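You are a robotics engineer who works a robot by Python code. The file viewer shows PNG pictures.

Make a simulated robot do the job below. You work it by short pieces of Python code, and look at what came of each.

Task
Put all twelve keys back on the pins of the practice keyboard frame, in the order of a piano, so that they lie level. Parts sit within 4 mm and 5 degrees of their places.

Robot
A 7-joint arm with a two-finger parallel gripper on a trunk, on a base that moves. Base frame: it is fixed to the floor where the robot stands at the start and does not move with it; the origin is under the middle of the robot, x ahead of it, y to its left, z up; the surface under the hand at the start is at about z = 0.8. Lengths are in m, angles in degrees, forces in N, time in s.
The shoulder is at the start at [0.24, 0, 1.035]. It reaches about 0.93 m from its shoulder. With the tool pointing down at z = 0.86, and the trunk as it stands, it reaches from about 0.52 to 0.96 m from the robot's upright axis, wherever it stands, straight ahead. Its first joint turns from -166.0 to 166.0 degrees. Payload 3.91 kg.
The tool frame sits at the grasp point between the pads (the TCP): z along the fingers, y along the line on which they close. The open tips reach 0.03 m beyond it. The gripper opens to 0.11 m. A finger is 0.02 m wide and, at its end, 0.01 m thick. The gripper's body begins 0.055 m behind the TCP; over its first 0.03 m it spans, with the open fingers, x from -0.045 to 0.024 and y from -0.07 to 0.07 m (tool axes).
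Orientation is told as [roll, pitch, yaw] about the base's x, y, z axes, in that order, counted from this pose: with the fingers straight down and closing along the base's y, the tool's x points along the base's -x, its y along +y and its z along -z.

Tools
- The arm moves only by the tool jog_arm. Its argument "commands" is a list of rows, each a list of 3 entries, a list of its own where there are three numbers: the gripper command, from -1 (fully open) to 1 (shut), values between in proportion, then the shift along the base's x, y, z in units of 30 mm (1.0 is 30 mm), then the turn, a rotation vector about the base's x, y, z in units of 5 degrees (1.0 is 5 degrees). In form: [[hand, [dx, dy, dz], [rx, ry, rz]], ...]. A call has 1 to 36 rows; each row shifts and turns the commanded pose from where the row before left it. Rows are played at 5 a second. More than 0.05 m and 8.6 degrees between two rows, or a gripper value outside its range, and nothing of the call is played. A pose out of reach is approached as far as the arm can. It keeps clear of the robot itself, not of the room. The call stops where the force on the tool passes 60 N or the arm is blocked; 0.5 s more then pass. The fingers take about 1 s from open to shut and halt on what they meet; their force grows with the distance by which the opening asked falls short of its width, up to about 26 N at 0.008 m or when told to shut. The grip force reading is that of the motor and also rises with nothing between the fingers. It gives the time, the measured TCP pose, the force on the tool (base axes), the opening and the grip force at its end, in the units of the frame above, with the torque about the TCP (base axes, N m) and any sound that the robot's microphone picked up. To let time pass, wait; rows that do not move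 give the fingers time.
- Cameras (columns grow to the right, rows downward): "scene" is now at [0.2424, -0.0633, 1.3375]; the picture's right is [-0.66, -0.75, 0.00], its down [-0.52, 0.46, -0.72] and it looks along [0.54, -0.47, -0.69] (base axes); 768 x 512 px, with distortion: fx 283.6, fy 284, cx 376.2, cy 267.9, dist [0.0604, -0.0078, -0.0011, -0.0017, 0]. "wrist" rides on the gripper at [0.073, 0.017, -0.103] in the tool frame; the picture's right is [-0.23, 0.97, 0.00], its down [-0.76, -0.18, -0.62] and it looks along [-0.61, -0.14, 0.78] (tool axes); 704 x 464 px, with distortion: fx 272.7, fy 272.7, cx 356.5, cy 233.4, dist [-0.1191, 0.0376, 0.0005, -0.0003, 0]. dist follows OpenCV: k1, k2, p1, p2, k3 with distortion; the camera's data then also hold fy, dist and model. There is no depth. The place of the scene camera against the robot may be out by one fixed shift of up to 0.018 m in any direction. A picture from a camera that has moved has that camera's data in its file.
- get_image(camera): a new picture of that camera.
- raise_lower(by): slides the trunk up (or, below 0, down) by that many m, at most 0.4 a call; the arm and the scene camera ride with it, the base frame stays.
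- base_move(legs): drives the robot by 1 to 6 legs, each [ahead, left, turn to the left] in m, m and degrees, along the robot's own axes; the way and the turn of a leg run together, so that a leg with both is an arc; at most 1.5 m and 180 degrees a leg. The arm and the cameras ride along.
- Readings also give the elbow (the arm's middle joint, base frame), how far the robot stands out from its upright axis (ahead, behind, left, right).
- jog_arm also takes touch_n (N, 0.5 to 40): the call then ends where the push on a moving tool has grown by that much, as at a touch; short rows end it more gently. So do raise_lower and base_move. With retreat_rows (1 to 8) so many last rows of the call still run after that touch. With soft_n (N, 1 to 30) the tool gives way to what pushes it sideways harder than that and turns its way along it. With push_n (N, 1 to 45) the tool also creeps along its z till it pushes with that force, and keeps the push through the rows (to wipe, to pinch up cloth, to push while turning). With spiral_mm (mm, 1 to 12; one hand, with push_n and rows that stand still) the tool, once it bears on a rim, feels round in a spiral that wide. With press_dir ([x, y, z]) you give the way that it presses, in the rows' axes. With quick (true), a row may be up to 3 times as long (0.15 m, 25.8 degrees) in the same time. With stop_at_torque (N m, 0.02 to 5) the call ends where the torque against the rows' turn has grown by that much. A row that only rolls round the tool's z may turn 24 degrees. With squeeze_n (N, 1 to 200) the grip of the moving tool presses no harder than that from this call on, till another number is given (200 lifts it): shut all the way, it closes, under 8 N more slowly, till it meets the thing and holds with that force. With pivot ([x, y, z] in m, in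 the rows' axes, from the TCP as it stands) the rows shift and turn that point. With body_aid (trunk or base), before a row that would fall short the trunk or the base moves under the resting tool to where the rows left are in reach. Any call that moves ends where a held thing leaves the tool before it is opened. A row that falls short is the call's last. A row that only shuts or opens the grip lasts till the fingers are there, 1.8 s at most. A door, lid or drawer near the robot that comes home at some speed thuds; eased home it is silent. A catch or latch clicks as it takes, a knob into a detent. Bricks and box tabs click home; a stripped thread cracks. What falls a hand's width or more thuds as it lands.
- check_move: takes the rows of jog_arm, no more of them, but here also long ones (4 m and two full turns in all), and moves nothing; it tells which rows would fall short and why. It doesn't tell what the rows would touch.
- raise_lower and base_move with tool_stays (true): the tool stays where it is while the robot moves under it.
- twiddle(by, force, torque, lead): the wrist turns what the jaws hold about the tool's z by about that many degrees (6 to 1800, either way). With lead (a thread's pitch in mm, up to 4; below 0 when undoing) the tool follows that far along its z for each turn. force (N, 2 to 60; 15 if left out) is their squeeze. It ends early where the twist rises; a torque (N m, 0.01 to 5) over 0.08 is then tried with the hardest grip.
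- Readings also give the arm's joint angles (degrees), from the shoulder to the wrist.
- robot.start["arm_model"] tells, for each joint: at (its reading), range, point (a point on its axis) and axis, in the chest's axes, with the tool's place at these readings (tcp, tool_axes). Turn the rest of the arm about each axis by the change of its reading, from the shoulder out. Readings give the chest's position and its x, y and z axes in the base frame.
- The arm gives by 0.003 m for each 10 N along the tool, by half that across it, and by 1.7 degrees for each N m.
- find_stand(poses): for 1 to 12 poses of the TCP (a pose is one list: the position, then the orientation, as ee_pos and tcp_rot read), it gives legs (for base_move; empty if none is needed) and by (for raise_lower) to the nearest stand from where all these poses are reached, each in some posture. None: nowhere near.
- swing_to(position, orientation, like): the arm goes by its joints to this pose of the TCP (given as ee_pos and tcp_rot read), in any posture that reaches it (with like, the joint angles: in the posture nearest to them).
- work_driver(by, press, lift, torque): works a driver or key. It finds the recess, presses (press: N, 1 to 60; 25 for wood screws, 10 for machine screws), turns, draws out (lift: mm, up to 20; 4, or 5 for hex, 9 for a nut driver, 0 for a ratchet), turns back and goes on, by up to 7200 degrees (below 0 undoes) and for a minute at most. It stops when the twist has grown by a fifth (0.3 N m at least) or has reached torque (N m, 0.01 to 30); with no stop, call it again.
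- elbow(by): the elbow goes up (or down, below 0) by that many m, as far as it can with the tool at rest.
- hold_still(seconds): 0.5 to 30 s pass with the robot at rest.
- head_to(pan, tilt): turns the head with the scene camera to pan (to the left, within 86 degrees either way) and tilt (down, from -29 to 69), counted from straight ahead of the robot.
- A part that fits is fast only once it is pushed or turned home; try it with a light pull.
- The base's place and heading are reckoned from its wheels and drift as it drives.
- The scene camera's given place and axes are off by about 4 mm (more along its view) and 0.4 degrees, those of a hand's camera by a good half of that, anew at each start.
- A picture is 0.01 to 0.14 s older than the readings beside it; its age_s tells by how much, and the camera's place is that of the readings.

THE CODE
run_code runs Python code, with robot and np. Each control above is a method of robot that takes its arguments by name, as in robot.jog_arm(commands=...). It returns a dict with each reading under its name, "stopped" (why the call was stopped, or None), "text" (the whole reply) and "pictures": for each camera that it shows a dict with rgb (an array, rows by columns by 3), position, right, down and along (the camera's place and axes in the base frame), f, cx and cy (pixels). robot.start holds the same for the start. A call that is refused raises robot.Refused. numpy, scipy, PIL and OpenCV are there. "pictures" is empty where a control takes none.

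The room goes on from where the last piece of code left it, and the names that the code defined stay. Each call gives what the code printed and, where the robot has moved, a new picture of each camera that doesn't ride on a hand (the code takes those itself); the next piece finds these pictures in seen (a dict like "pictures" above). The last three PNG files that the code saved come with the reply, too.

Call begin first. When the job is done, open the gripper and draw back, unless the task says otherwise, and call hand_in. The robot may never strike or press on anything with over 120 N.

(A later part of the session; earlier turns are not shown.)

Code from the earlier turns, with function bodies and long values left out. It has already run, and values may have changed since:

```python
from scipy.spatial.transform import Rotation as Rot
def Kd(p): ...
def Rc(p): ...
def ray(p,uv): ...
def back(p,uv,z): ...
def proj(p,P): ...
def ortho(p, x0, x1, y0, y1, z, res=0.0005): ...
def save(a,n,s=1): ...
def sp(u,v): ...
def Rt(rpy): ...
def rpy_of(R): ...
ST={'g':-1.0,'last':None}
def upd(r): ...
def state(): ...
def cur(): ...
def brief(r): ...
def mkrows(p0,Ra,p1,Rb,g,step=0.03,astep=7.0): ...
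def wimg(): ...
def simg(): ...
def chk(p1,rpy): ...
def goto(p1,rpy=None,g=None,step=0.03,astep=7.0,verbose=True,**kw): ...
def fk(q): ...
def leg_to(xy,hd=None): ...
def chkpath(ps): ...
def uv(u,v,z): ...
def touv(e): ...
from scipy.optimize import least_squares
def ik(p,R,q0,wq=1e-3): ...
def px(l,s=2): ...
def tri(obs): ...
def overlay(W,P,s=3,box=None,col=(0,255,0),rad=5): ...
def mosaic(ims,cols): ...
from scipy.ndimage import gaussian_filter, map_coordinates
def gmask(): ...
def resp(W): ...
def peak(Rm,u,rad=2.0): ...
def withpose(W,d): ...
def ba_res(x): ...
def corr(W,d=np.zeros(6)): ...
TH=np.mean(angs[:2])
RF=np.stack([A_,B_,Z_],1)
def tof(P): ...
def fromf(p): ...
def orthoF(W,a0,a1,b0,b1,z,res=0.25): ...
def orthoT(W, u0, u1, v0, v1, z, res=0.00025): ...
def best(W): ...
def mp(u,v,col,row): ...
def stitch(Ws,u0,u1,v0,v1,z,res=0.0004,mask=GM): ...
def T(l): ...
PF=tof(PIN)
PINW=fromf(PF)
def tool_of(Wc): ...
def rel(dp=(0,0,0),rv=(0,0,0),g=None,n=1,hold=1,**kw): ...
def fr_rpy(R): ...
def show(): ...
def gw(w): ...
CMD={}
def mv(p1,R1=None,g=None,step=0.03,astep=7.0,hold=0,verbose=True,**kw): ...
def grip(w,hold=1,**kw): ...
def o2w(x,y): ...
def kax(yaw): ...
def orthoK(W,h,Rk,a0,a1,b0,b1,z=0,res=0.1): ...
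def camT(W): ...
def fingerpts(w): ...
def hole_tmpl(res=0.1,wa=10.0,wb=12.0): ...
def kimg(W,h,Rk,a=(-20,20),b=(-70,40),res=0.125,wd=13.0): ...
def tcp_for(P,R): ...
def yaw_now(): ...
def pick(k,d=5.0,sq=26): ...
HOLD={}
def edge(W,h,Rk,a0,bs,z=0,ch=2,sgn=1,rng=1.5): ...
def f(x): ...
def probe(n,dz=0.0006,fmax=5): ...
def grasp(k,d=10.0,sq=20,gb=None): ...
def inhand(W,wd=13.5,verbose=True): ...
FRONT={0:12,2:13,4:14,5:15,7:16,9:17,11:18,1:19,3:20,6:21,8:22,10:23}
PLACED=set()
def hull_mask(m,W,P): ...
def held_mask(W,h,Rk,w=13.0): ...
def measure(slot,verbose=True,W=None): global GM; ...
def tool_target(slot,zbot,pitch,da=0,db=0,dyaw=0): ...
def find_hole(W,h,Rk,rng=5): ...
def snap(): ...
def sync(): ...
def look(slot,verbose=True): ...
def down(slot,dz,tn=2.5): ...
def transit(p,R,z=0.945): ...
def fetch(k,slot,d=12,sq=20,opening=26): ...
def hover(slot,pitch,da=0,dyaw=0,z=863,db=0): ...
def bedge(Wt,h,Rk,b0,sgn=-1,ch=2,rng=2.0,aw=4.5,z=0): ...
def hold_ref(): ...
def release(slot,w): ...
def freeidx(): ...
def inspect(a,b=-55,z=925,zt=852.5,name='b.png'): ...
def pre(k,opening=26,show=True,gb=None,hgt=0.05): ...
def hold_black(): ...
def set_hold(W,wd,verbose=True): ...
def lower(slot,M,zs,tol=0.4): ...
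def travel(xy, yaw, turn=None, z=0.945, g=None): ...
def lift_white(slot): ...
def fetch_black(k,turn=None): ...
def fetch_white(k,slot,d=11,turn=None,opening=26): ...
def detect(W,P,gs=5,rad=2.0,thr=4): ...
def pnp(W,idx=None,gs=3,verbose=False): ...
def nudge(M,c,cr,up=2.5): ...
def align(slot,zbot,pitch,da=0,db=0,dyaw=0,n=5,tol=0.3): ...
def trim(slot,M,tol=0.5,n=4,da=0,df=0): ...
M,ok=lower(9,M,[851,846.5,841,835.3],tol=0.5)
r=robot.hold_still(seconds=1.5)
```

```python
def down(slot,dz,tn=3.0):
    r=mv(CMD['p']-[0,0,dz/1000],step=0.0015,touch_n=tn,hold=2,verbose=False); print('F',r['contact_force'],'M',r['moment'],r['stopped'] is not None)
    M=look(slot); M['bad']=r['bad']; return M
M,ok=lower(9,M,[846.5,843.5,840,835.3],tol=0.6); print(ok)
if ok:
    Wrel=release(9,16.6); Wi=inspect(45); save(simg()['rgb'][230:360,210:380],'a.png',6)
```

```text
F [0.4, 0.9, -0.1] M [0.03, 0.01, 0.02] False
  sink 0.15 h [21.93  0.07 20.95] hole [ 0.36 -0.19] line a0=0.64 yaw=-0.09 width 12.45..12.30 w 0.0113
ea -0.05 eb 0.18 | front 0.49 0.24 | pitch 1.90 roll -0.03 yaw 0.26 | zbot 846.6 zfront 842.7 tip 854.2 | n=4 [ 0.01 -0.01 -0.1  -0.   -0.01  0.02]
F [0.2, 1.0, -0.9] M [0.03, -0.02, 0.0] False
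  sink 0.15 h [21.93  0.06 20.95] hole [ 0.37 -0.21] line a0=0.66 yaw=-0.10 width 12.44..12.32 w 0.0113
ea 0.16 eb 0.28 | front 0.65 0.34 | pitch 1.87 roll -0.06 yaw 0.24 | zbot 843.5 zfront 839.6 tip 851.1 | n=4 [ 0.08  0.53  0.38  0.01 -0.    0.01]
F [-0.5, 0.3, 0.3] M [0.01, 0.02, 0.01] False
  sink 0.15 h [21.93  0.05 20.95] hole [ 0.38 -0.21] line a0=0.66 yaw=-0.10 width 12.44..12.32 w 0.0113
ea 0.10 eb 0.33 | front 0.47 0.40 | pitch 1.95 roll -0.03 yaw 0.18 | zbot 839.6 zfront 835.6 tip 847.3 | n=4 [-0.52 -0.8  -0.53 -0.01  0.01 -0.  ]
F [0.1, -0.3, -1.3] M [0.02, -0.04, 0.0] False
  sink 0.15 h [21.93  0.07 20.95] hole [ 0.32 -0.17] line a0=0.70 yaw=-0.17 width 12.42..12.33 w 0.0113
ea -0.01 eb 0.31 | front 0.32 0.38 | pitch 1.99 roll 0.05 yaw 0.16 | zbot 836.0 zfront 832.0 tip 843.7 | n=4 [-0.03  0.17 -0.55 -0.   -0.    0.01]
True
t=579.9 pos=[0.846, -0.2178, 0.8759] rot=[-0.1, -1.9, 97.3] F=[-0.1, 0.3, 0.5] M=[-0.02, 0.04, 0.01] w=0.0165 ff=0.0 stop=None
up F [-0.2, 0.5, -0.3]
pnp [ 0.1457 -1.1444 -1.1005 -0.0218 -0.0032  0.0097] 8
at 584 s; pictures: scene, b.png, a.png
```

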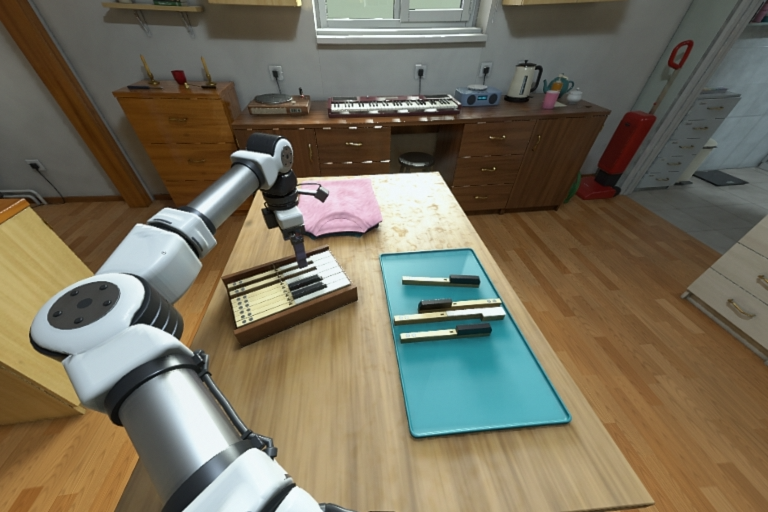

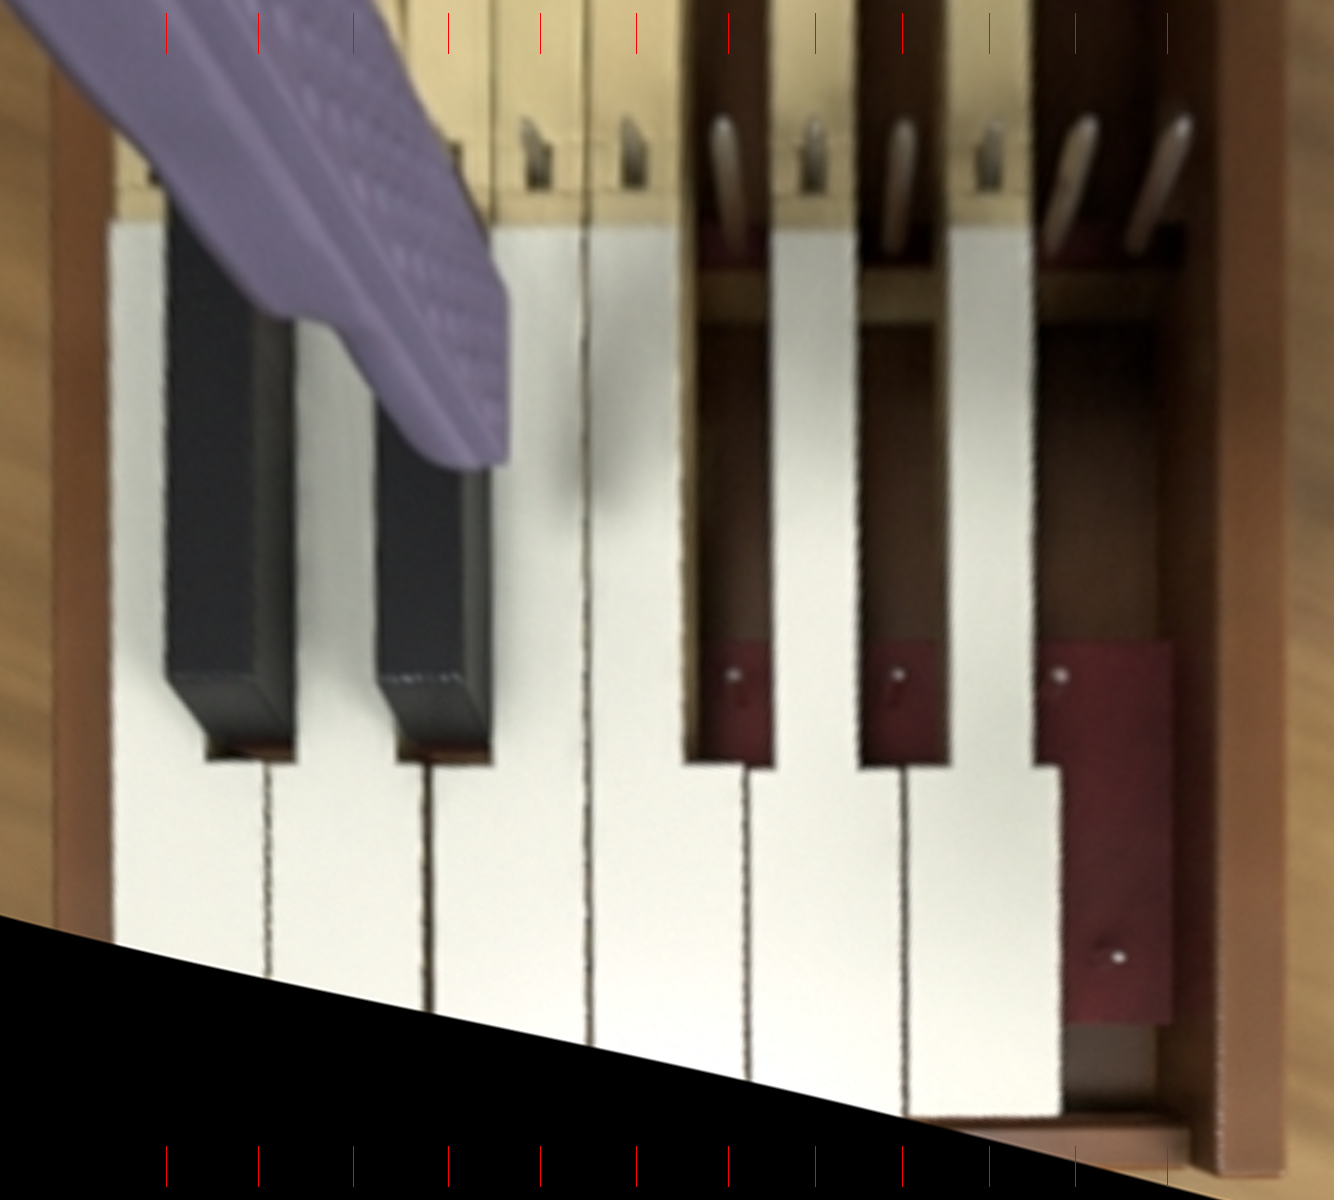

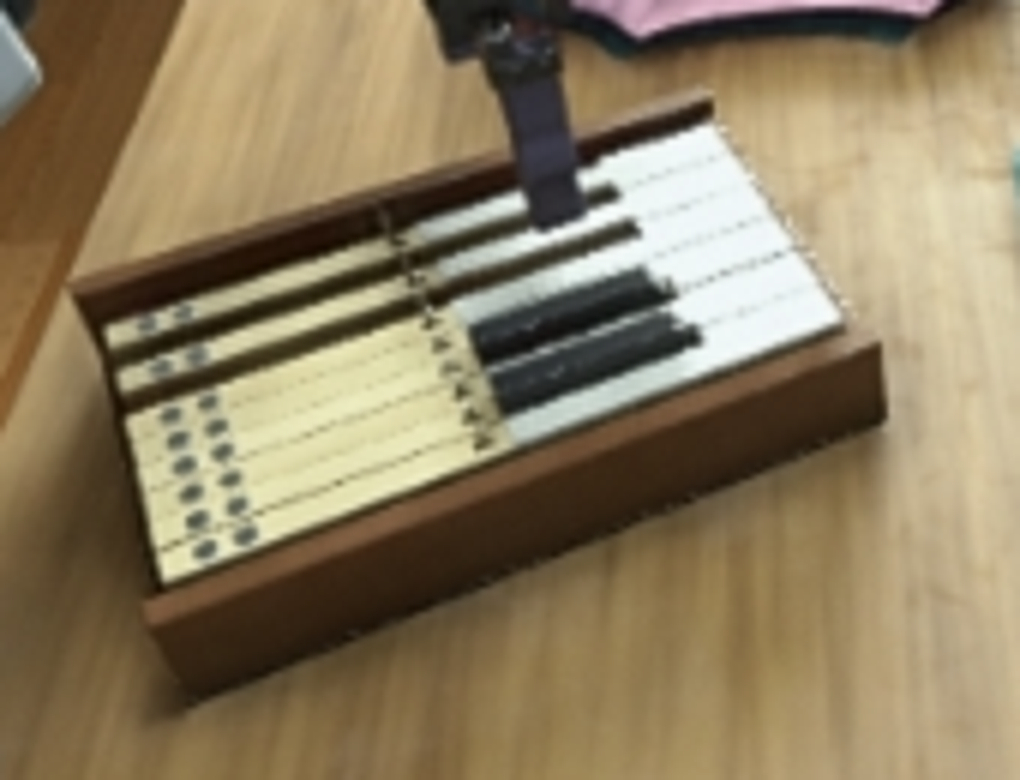

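```python
ZT=854.0
def lineA(W,a0,b0,b1,rng=2.5):
    o=orthoF(W,a0-rng-1,a0+rng+1,b0,b1,ZT,0.05).astype(float).mean(2).mean(0)
    g=gaussian_filter(o,5); i=g[20:-20].argmin()+20; dep=min(g[max(i-35,0)],g[min(i+35,len(g)-1)])-g[i]
    return a0-rng-1+i*0.05,dep
def edgeB(W,a0,a1,b0,rng=2.0):
    o=orthoF(W,a0,a1,b0-rng-1,b0+rng+1,ZT,0.05).astype(float)[::-1,:,2].mean(1)
    g=-np.gradient(gaussian_filter(o,4))[20:-20]; i=g.argmax(); return b0-rng+(i+1)*0.05,g[i]*20
FEAT=[('a',a,(-97,-91.5)) for a in(-11.75,11.75,35.25,58.75)]+[('a',a,(-103,-97)) for a in(11.75,35.25,58.75)]+[('a',-11.75,(b,b+10)) for b in(-85,-65,-45)]+\
     [('b',-89.0,ar) for ar in((5,10),(30.5,33.5),(37.5,40.5),(56,57.5),(61,66))]
def feat(W,f,ref=None):
    t,c,r_=f; c=c if ref is None else ref
    if t=='a': x,v=lineA(W,c,*r_); P=[x,np.mean(r_),ZT]; ends=[[x,r_[0],ZT],[x,r_[1],ZT]]
    else: x,v=edgeB(W,r_[0],r_[1],c); P=[np.mean(r_),x,ZT]; ends=[[r_[0],x-1,ZT],[r_[1],x+1,ZT]]
    u=proj(W,fromf(ends))
    if (u[:,1]<2).any() or (u[:,0]<2).any() or (u[:,0]>700).any() or v<20: return None
    return x,proj(W,fromf(P))[0]
REF={}
def make_ref(W):
    REF.clear()
    for i,f in enumerate(FEAT):
        if f[0]=='a' and f[1]>50 and 11 not in PLACED: continue
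        if f[0]=='b' and f[2][0]>60 and 11 not in PLACED: continue
        m=feat(W,f)
        if m is not None: REF[i]=m[0]
    print('ref',{i:round(v,2) for i,v in REF.items()})
def pose_edges(W,use_pins=None):
    Wc=best(W); d=np.zeros(6)
    for it in range(2):
        Wd=withpose(Wc,d); ms={i:feat(Wd,FEAT[i],REF[i]) for i in REF}; ms={i:m for i,m in ms.items() if m is not None}
        if len(ms)<3: return Wc,None,0
        us=np.array([m[1] for m in ms.values()]); ax=np.array([0 if FEAT[i][0]=='a' else 1 for i in ms]); rf=np.array([REF[i] for i in ms])
        def f(d):
            X=tof(back(withpose(Wc,d),us,ZT/1000)); return np.r_[(X[np.arange(len(ax)),ax]-rf)/0.15,(d-[0,0,0.2,0,0,0])/np.array([.6,.6,.5,.04,.04,.04])]
        s=least_squares(f,d,loss='soft_l1',f_scale=1.5); d=s.x
    return withpose(Wc,d),d,len(ms)
make_ref(Wi)
fetch_black(6,turn=+1)
p,R=tool_target(6,869,2.5); travel(p,90+TH,turn=-1)
M,ok=hover(6,2.5,0,0,db=0.4)
We,d,n=pose_edges(M['W']); print('edges vs pins',tof(We['position'])-tof(M['Wp']['position']),d,n)
im=overlay(M['Wp'],PINW[M['idx']],s=2,box=(0,0,704,330),rad=6); save(im,'a.png')
```

```text
ref {0: np.float64(-11.5), 1: np.float64(11.95), 2: np.float64(35.45), 4: np.float64(12.0), 5: np.float64(35.5), 7: np.float64(-11.65), 8: np.float64(-11.7), 9: np.float64(-11.75), 10: np.float64(-89.85), 11: np.float64(-90.5), 12: np.float64(-90.3), 13: np.float64(-90.15)}
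q [-21.2, 108.6, 90.1, 95.5, 71.9, 88.5, -165.1]
hole [-0.18  1.33] 0.955 q [ -20.9  104.4   95.4   97.9   76.8   83.1 -166.4]
off [-0.67  2.04 -0.02] [-0.14  0.47 -0.11]
t=596.6 pos=[0.6211, -0.5876, 0.8554] rot=[-0.2, -0.1, -106.2] F=[0.0, -0.2, 0.3] M=[-0.01, 0.02, 0.01] w=0.0115 ff=21.0 stop=None
depth -2.67 [  -0.1648   -0.1618 -106.2618]
  black front -81.10 (37) back -9.55 (67)
  black front -81.10 (40) back -9.55 (73) far edge 5.63..4.00 (3) w 0.0115
  black front -81.10 (43) back -9.60 (75) far edge 6.12..6.27 (183) w 0.0115
q [-57.8, 96.6, 80.2, 82.3, 84.8, 100.4, 39.9]
  black front -81.45 (15) back -9.70 (104) far edge 6.19..6.21 (151) w 0.0114
ea 2.00 eb -0.88 | front 2.50 -0.81 | pitch 2.34 roll 0.19 yaw 0.40 | zbot 868.8 zfront 865.9 tip 888.5 | n=5 [-0.3  -0.46 -0.21 -0.    0.02 -0.03]
nudge [-1.7   1.09 -4.97] [ 0.    0.   -0.15] F [0.3, -0.4, 0.6] None
  black front -81.45 (14) back -9.70 (104) far edge 6.14..6.19 (148) w 0.0114
ea 0.70 eb 1.05 | front 0.50 1.11 | pitch 2.33 roll 0.20 yaw -0.16 | zbot 863.7 zfront 860.8 tip 883.4 | n=5 [-0.19 -0.16  0.15 -0.02 -0.    0.05]
nudge [-0.59 -0.55 -0.62] [0. 0. 0.] F [0.0, 0.4, 0.1] None
  black front -81.45 (13) back -9.70 (100) far edge 6.16..6.18 (143) w 0.0114
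ea -0.62 eb 0.60 | front -0.85 0.66 | pitch 2.28 roll 0.14 yaw -0.18 | zbot 864.2 zfront 861.3 tip 883.9 | n=5 [ 0.37 -0.19  0.43 -0.   -0.01  0.  ]
nudge [ 0.52 -0.17 -1.04] [0. 0. 0.] F [0.6, 0.0, -0.2] None
  black front -81.45 (13) back -9.70 (101) far edge 6.15..6.18 (142) w 0.0114
ea 0.19 eb -0.18 | front 0.02 -0.12 | pitch 2.37 roll 0.18 yaw -0.12 | zbot 862.7 zfront 859.7 tip 882.4 | n=5 [-0.52 -0.01  0.72  0.    0.    0.02]
aligned True
edges vs pins [ 0.0611  0.1425 -0.1939] [-0.4742  0.1351  0.5295  0.0021  0.0039  0.0029] 12
at 613 s; pictures: scene, pre.png, a.png
```

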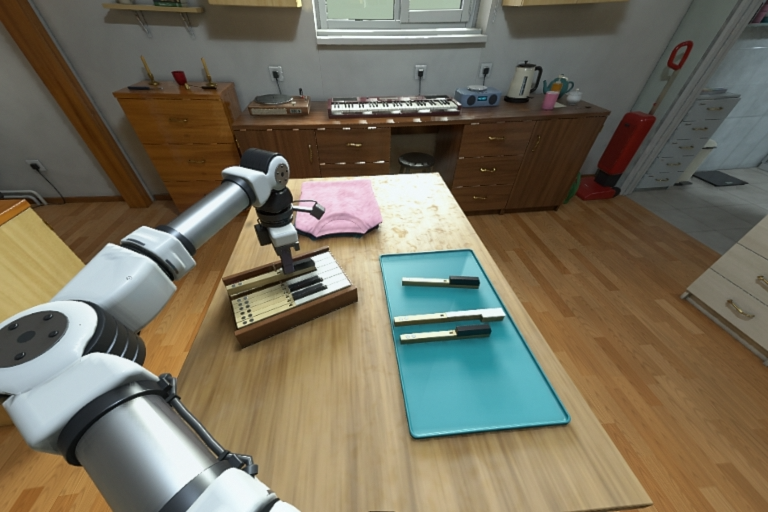

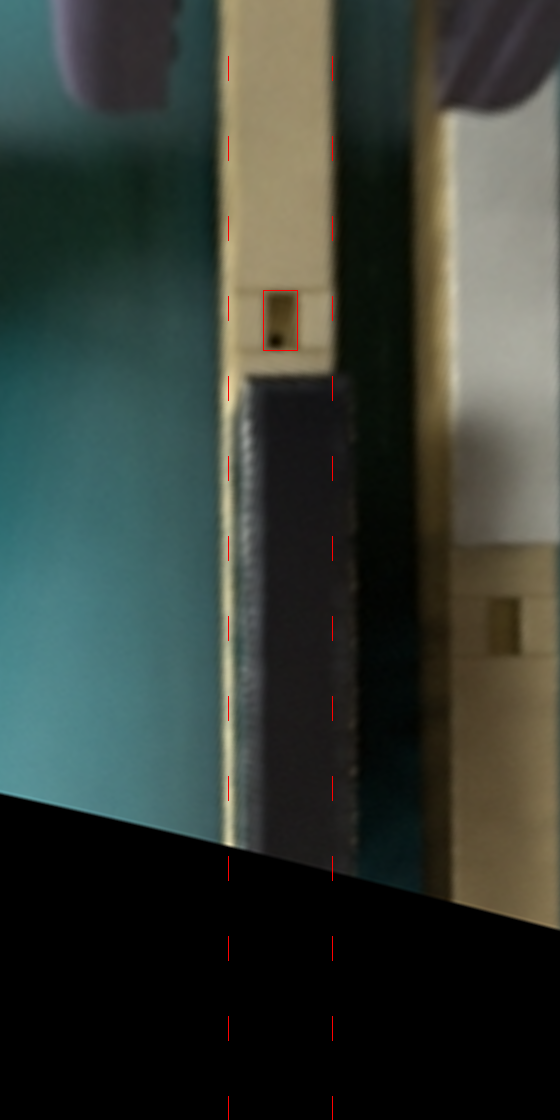

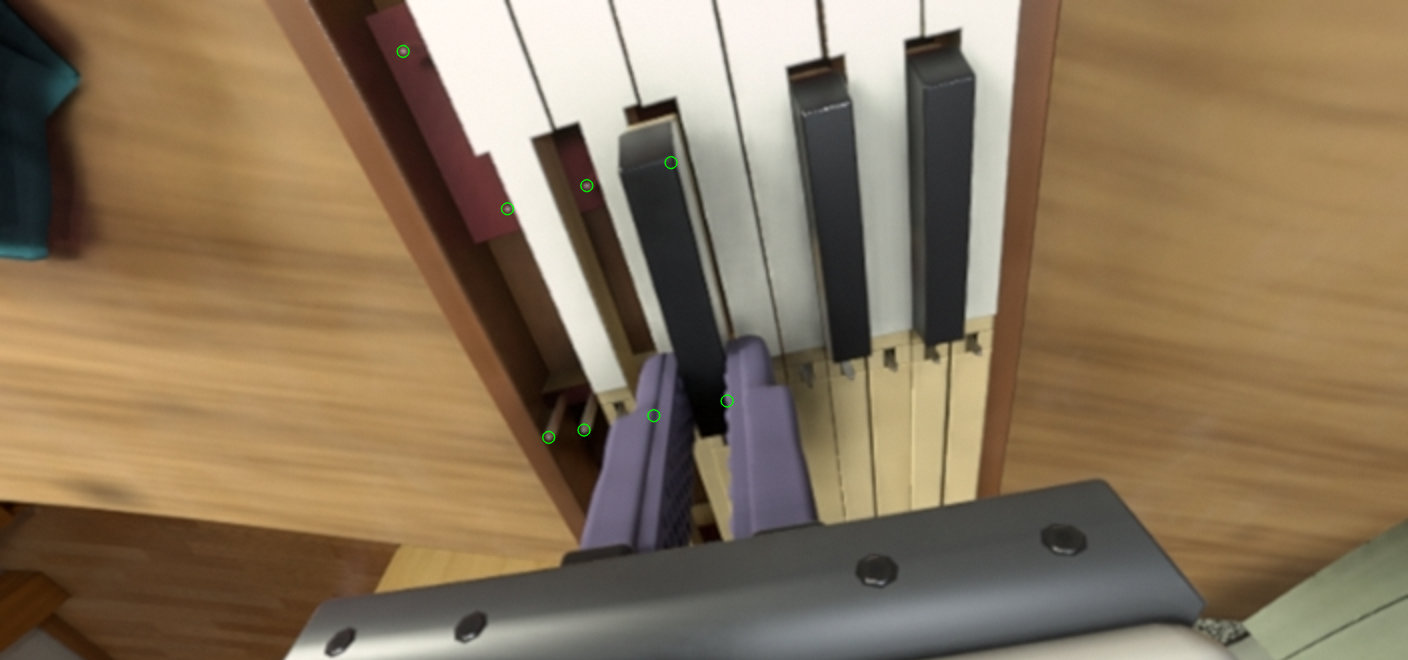

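```python
pnp_pins=pnp
def pnp(W,idx=None,gs=3,verbose=False):
    if HOLD.get('black') and HOLD.get('active'): return pose_edges(W)
    return pnp_pins(W,idx,gs)
HOLD['active']=True
M=look(6)
M,ok=lower(6,M,[857,851,845.5,840,836],tol=0.55); print(ok)
if ok:
    Wrel=release(6,17); HOLD['active']=False; Wi=inspect(55); save(simg()['rgb'][230:360,210:380],'a.png',6)
```

```text
black front -81.45 (13) back -9.70 (96) far edge 6.15..6.18 (136) w 0.0114
ea 0.27 eb -0.05 | front 0.09 0.01 | pitch 2.36 roll 0.18 yaw -0.14 | zbot 862.5 zfront 859.5 tip 882.2 | n=12 [-0.47  0.14  0.53  0.    0.    0.  ]
F [-0.1, 0.0, -0.2] M [-0.04, 0.01, -0.01] False
  black front -81.40 (12) back -9.70 (104) far edge 6.15..6.18 (146) w 0.0114
ea 0.47 eb -0.06 | front 0.16 0.00 | pitch 2.33 roll 0.10 yaw -0.24 | zbot 857.7 zfront 854.7 tip 877.3 | n=12 [-0.87  0.76  0.12  0.01  0.01  0.01]
F [0.0, -0.2, 0.8] M [0.0, 0.03, -0.01] False
  black front -81.40 (9) back -9.70 (100) far edge 6.17..6.14 (139) w 0.0114
ea 0.58 eb -0.28 | front 0.38 -0.22 | pitch 2.32 roll 0.18 yaw -0.15 | zbot 851.4 zfront 848.5 tip 871.1 | n=12 [ 0.33 -0.03  0.81  0.   -0.01  0.  ]
nudge [-0.46  0.08  0.  ] [0 0 0] F [0.6, 0.8, -0.4] None
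  black front -81.40 (9) back -9.70 (94) far edge 6.17..6.14 (130) w 0.0114
ea -0.15 eb 0.28 | front -0.36 0.34 | pitch 2.25 roll 0.16 yaw -0.16 | zbot 851.9 zfront 849.0 tip 871.6 | n=12 [-0.17 -0.19  0.56 -0.    0.    0.01]
F [-0.6, 0.5, -0.5] M [-0.03, 0.01, -0.01] False
  black front -81.40 (6) back -9.70 (103) far edge 6.14..6.15 (140) w 0.0114
ea 0.11 eb 0.09 | front -0.08 0.14 | pitch 2.29 roll -0.07 yaw -0.15 | zbot 844.9 zfront 842.0 tip 864.6 | n=12 [-0.14 -0.01  0.45  0.    0.    0.  ]
F [-0.4, -0.2, -1.6] M [-0.02, 0.01, -0.04] False
  black front -81.40 (7) back -9.65 (91) far edge 6.16..6.14 (135) w 0.0114
ea 0.13 eb 0.18 | front -0.06 0.24 | pitch 2.32 roll 0.10 yaw -0.14 | zbot 839.6 zfront 836.7 tip 859.3 | n=12 [-0.69  0.07  0.79  0.    0.    0.  ]
F [-0.4, -0.2, -0.4] M [0.0, 0.0, 0.02] False
  black front -81.40 (6) back -9.65 (81) far edge 6.14..6.15 (127) w 0.0114
ea 0.08 eb 0.15 | front -0.06 0.21 | pitch 2.28 roll 0.16 yaw -0.10 | zbot 836.7 zfront 833.8 tip 856.4 | n=12 [-0.38 -0.05  0.45 -0.    0.    0.  ]
True
t=623.3 pos=[0.8137, -0.2686, 0.8883] rot=[0.1, -2.4, 96.8] F=[-0.3, 0.1, -0.5] M=[0.02, 0.02, 0.04] w=0.0171 ff=0.0 stop=None
up F [-0.6, -0.1, 0.1]
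pnp [-0.4669 -0.4209  0.5554 -0.0063  0.0082  0.0036] 6
at 626 s; pictures: scene, b.png, a.png
```

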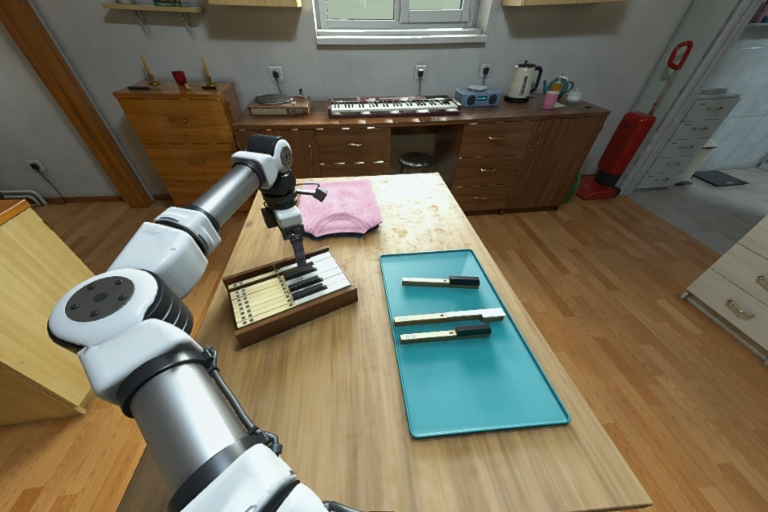

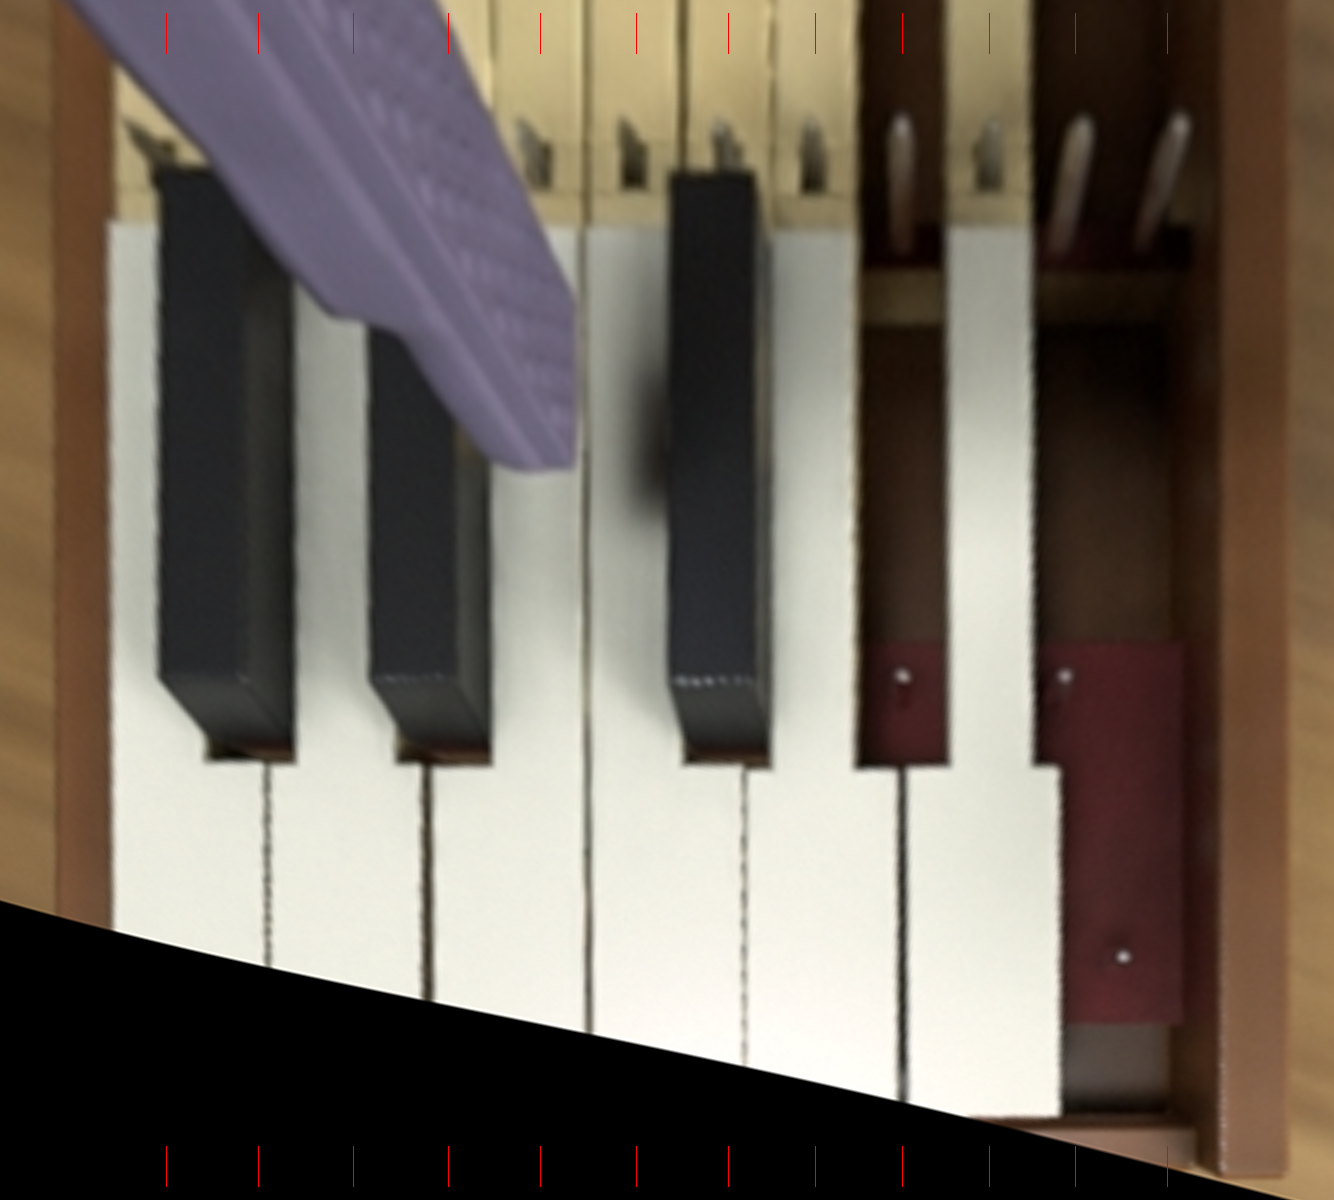

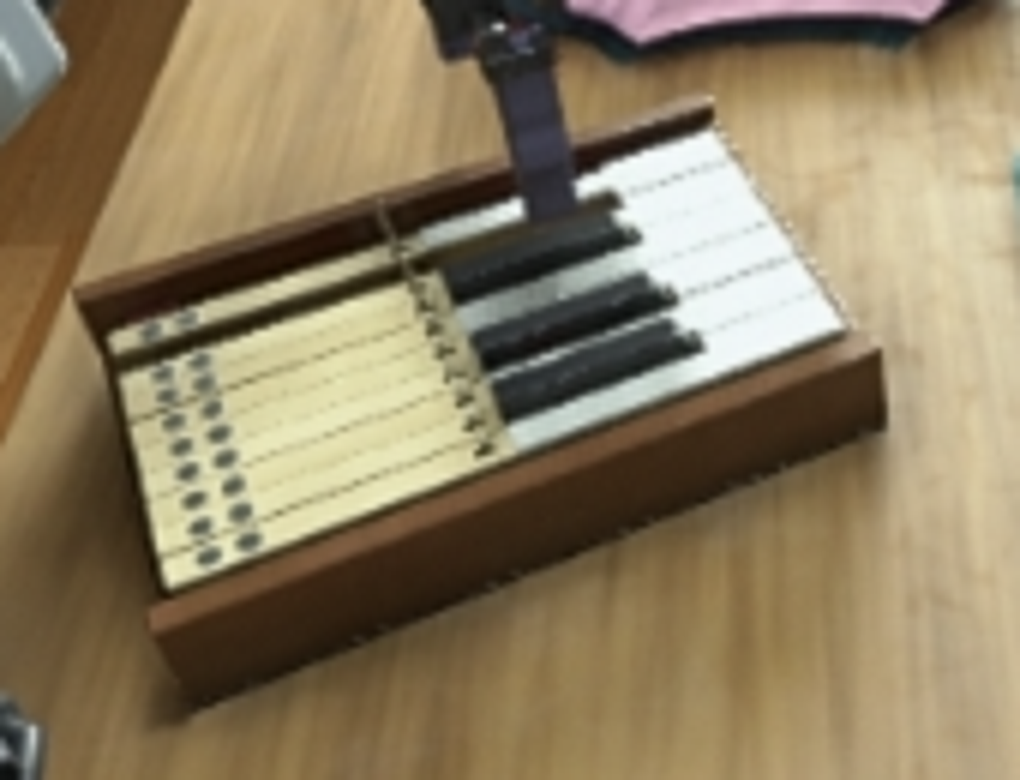

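```python
fetch_white(5,11,d=10)
M,ok=hover(11,2.5,0.15,0.25,z=864)
im=overlay(M['Wp'],PINW[M['idx']],s=2,box=(0,0,704,330),rad=6); save(im,'a.png')
```

```text
q [-34.8, 99.7, 79.9, 108.9, 77.9, 96.3, 12.9]
hole [-0.06  0.09] 0.977 q [-35.2  94.7  87.3 111.4  85.   90.8  12.2]
off [-0.92  0.44 -0.88] [ 0.03  0.28 -0.02]
t=636.4 pos=[0.6022, -0.5455, 0.8422] rot=[0.0, 0.1, 74.4] F=[0.3, 0.2, -0.3] M=[0.0, 0.01, -0.02] w=0.0128 ff=17.5 stop=None
depth 10.56 [-0.0761  0.0833 74.3139]
  ivory edge at -9.8
  sink 0.15 h [21.19  0.31 21.59] hole [0.02 0.01] line a0=0.26 yaw=-0.15 width 13.76..13.69 w 0.0128
  sink 0.15 h [21.19  0.31 21.59] hole [0.   0.01] line a0=0.26 yaw=-0.14 width 13.76..13.71 w 0.0128
  sink 0.15 h [21.19  0.27 21.59] hole [ 0.06 -0.33] line a0=0.29 yaw=-0.16 width 13.84..13.77 w 0.0128
ea 0.44 eb -0.47 | front 0.84 -0.39 | pitch 2.24 roll -0.18 yaw 0.19 | zbot 871.3 zfront 866.7 tip 879.7 | n=2 [-0.34 -1.41 -0.01 -0.02  0.    0.  ]
nudge [-0.25  0.4  -6.24] [0. 0. 0.] F [0.1, 0.2, -0.2] None
  sink 0.15 h [21.19  0.27 21.59] hole [ 0.06 -0.34] line a0=0.29 yaw=-0.13 width 13.84..13.74 w 0.0128
ea 0.58 eb -0.12 | front 1.12 -0.05 | pitch 2.30 roll -0.22 yaw 0.26 | zbot 865.0 zfront 860.2 tip 873.4 | n=2 [-0.24 -0.34  0.35 -0.01  0.    0.01]
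nudge [-0.37  0.11 -0.81] [0. 0. 0.] F [-0.6, 0.3, 0.1] None
  sink 0.15 h [21.19  0.27 21.59] hole [ 0.06 -0.33] line a0=0.30 yaw=-0.14 width 13.82..13.73 w 0.0128
ea -0.42 eb -0.34 | front 0.13 -0.26 | pitch 2.33 roll -0.12 yaw 0.26 | zbot 863.9 zfront 859.1 tip 872.4 | n=2 [ 1.13 -0.39  0.32 -0.01 -0.01 -0.  ]
nudge [0.48 0.29 0.06] [0. 0. 0.] F [0.4, 0.1, -0.4] None
  sink 0.15 h [21.19  0.26 21.59] hole [ 0.06 -0.34] line a0=0.29 yaw=-0.13 width 13.81..13.75 w 0.0128
ea 0.21 eb 0.73 | front 0.74 0.82 | pitch 2.37 roll -0.27 yaw 0.25 | zbot 864.0 zfront 859.1 tip 872.4 | n=2 [-0.73 -0.42  0.09 -0.01  0.01  0.01]
aligned True
at 651 s; pictures: scene, pre.png, a.png
```

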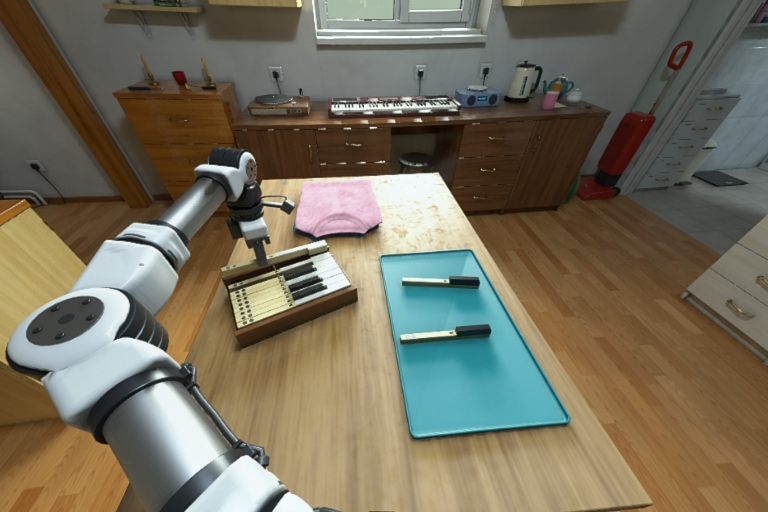

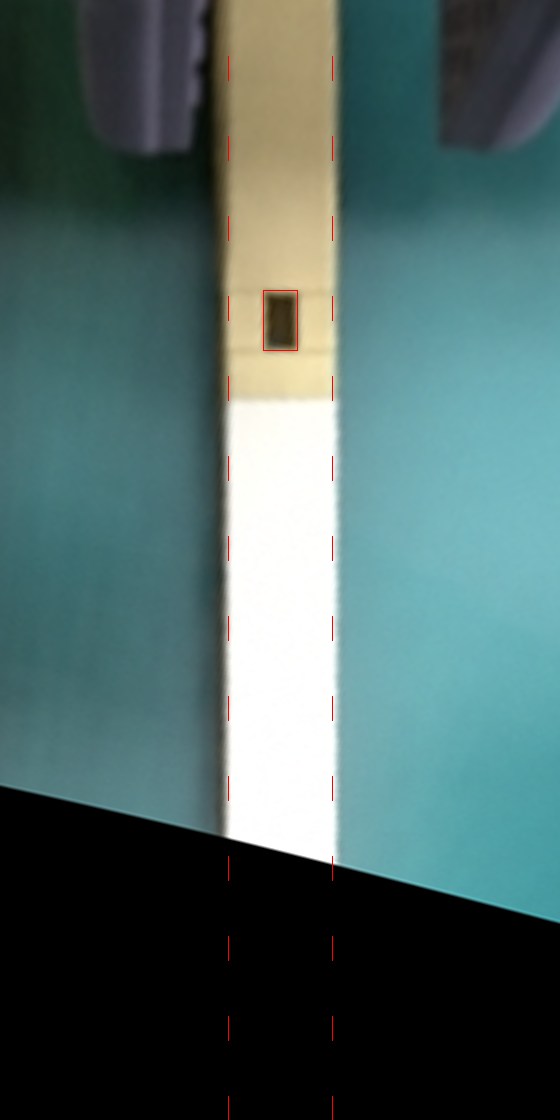

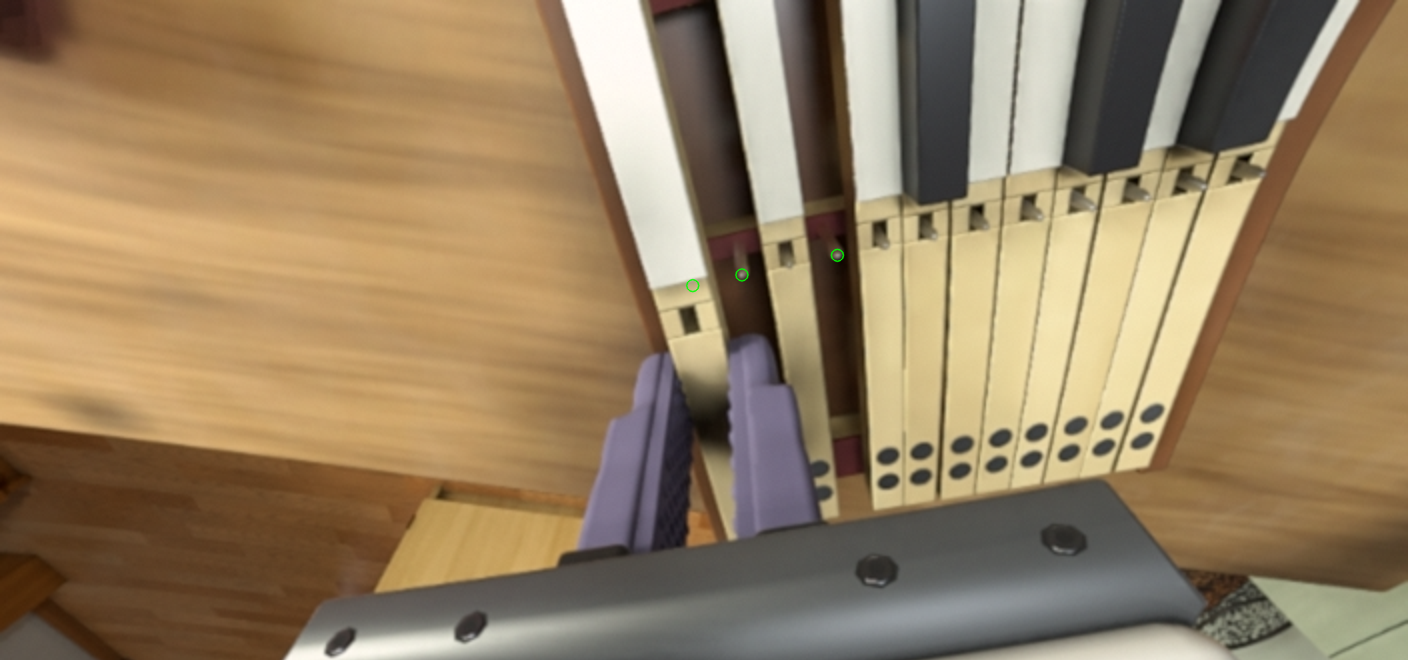

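```python
M=down(11,7.5)
M,ok=lower(11,M,[851,847,843.5,840.7],tol=0.6); print(ok)
if ok:
    Wrel=release(11,18); Wi=inspect(66); save(simg()['rgb'][230:360,210:380],'a.png',6)
```

```text
F [0.9, -0.6, -0.3] M [-0.01, 0.02, 0.01] False
  sink 0.15 h [21.19  0.27 21.59] hole [ 0.05 -0.33] line a0=0.29 yaw=-0.11 width 13.81..13.74 w 0.0128
ea 0.37 eb 0.61 | front 0.81 0.69 | pitch 2.27 roll -0.17 yaw 0.21 | zbot 856.4 zfront 851.8 tip 864.8 | n=2 [-0.01 -0.18  0.41 -0.    0.   -0.01]
F [1.0, -0.4, -0.3] M [0.02, -0.03, -0.01] False
  sink 0.15 h [21.19  0.26 21.59] hole [ 0.06 -0.34] line a0=0.30 yaw=-0.13 width 13.81..13.76 w 0.0128
ea 0.16 eb -0.42 | front 0.77 -0.34 | pitch 2.32 roll -0.13 yaw 0.29 | zbot 850.7 zfront 845.9 tip 859.1 | n=2 [ 1.05 -0.51  0.25 -0.01 -0.01 -0.  ]
nudge [-0.13  0.12  0.  ] [ 0.    0.   -0.08] F [-0.6, -0.5, -0.6] None
  sink 0.15 h [21.19  0.26 21.59] hole [ 0.07 -0.33] line a0=0.30 yaw=-0.13 width 13.81..13.76 w 0.0128
ea 0.33 eb 0.06 | front 0.99 0.13 | pitch 2.28 roll -0.19 yaw 0.32 | zbot 851.2 zfront 846.5 tip 859.6 | n=2 [ 0.35 -0.11  0.22 -0.   -0.   -0.01]
nudge [-0.26 -0.02  0.  ] [ 0.    0.   -0.08] F [0.4, -0.1, -0.6] None
  sink 0.15 h [21.19  0.26 21.59] hole [ 0.06 -0.33] line a0=0.29 yaw=-0.11 width 13.82..13.74 w 0.0128
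ea 0.36 eb 0.09 | front 0.92 0.16 | pitch 2.30 roll -0.21 yaw 0.27 | zbot 850.4 zfront 845.7 tip 858.8 | n=2 [ 0.45  0.49  0.75  0.01 -0.01 -0.  ]
nudge [-0.29 -0.03  0.  ] [ 0.    0.   -0.08] F [0.3, -0.3, 0.5] None
  sink 0.15 h [21.19  0.26 21.59] hole [ 0.06 -0.33] line a0=0.30 yaw=-0.12 width 13.83..13.74 w 0.0128
ea -0.17 eb 0.38 | front 0.36 0.46 | pitch 2.29 roll -0.18 yaw 0.26 | zbot 851.6 zfront 846.9 tip 860.0 | n=2 [ 0.54 -0.08  0.01 -0.   -0.01 -0.01]
F [0.3, -0.2, -1.6] M [0.0, -0.01, 0.0] False
  sink 0.15 h [21.19  0.26 21.59] hole [ 0.07 -0.34] line a0=0.31 yaw=-0.13 width 13.84..13.75 w 0.0128
ea 0.11 eb 0.43 | front 0.55 0.51 | pitch 2.31 roll -0.22 yaw 0.21 | zbot 847.0 zfront 842.3 tip 855.5 | n=2 [ 0.4  -0.12  0.07 -0.   -0.01  0.  ]
F [0.5, -0.1, -0.7] M [0.03, -0.04, -0.02] False
  sink 0.15 h [21.19  0.25 21.59] hole [ 0.07 -0.35] line a0=0.31 yaw=-0.11 width 13.84..13.72 w 0.0128
ea -0.14 eb -0.32 | front 0.47 -0.25 | pitch 2.25 roll -0.31 yaw 0.29 | zbot 843.3 zfront 838.6 tip 851.7 | n=2 [ 1.03 -0.31  0.19 -0.01 -0.01 -0.01]
F [0.2, -0.1, -0.9] M [0.01, 0.02, -0.02] False
  sink 0.15 h [21.19  0.26 21.59] hole [ 0.05 -0.33] line a0=0.30 yaw=-0.10 width 13.84..13.70 w 0.0128
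ea -0.16 eb -0.35 | front 0.40 -0.27 | pitch 2.36 roll -0.17 yaw 0.27 | zbot 840.5 zfront 835.7 tip 849.0 | n=2 [ 0.03 -0.76  0.15 -0.01  0.   -0.  ]
True
t=662.5 pos=[0.8728, -0.2153, 0.8813] rot=[-0.2, -2.2, 97.4] F=[0.2, 0.3, 1.4] M=[0.01, -0.01, -0.01] w=0.0177 ff=0.1 stop=None
up F [0.4, -0.8, 0.0]
pnp [-0.0998 -0.6226  0.3587 -0.01   -0.0084  0.0345] 4
at 666 s; pictures: scene, b.png, a.png
```

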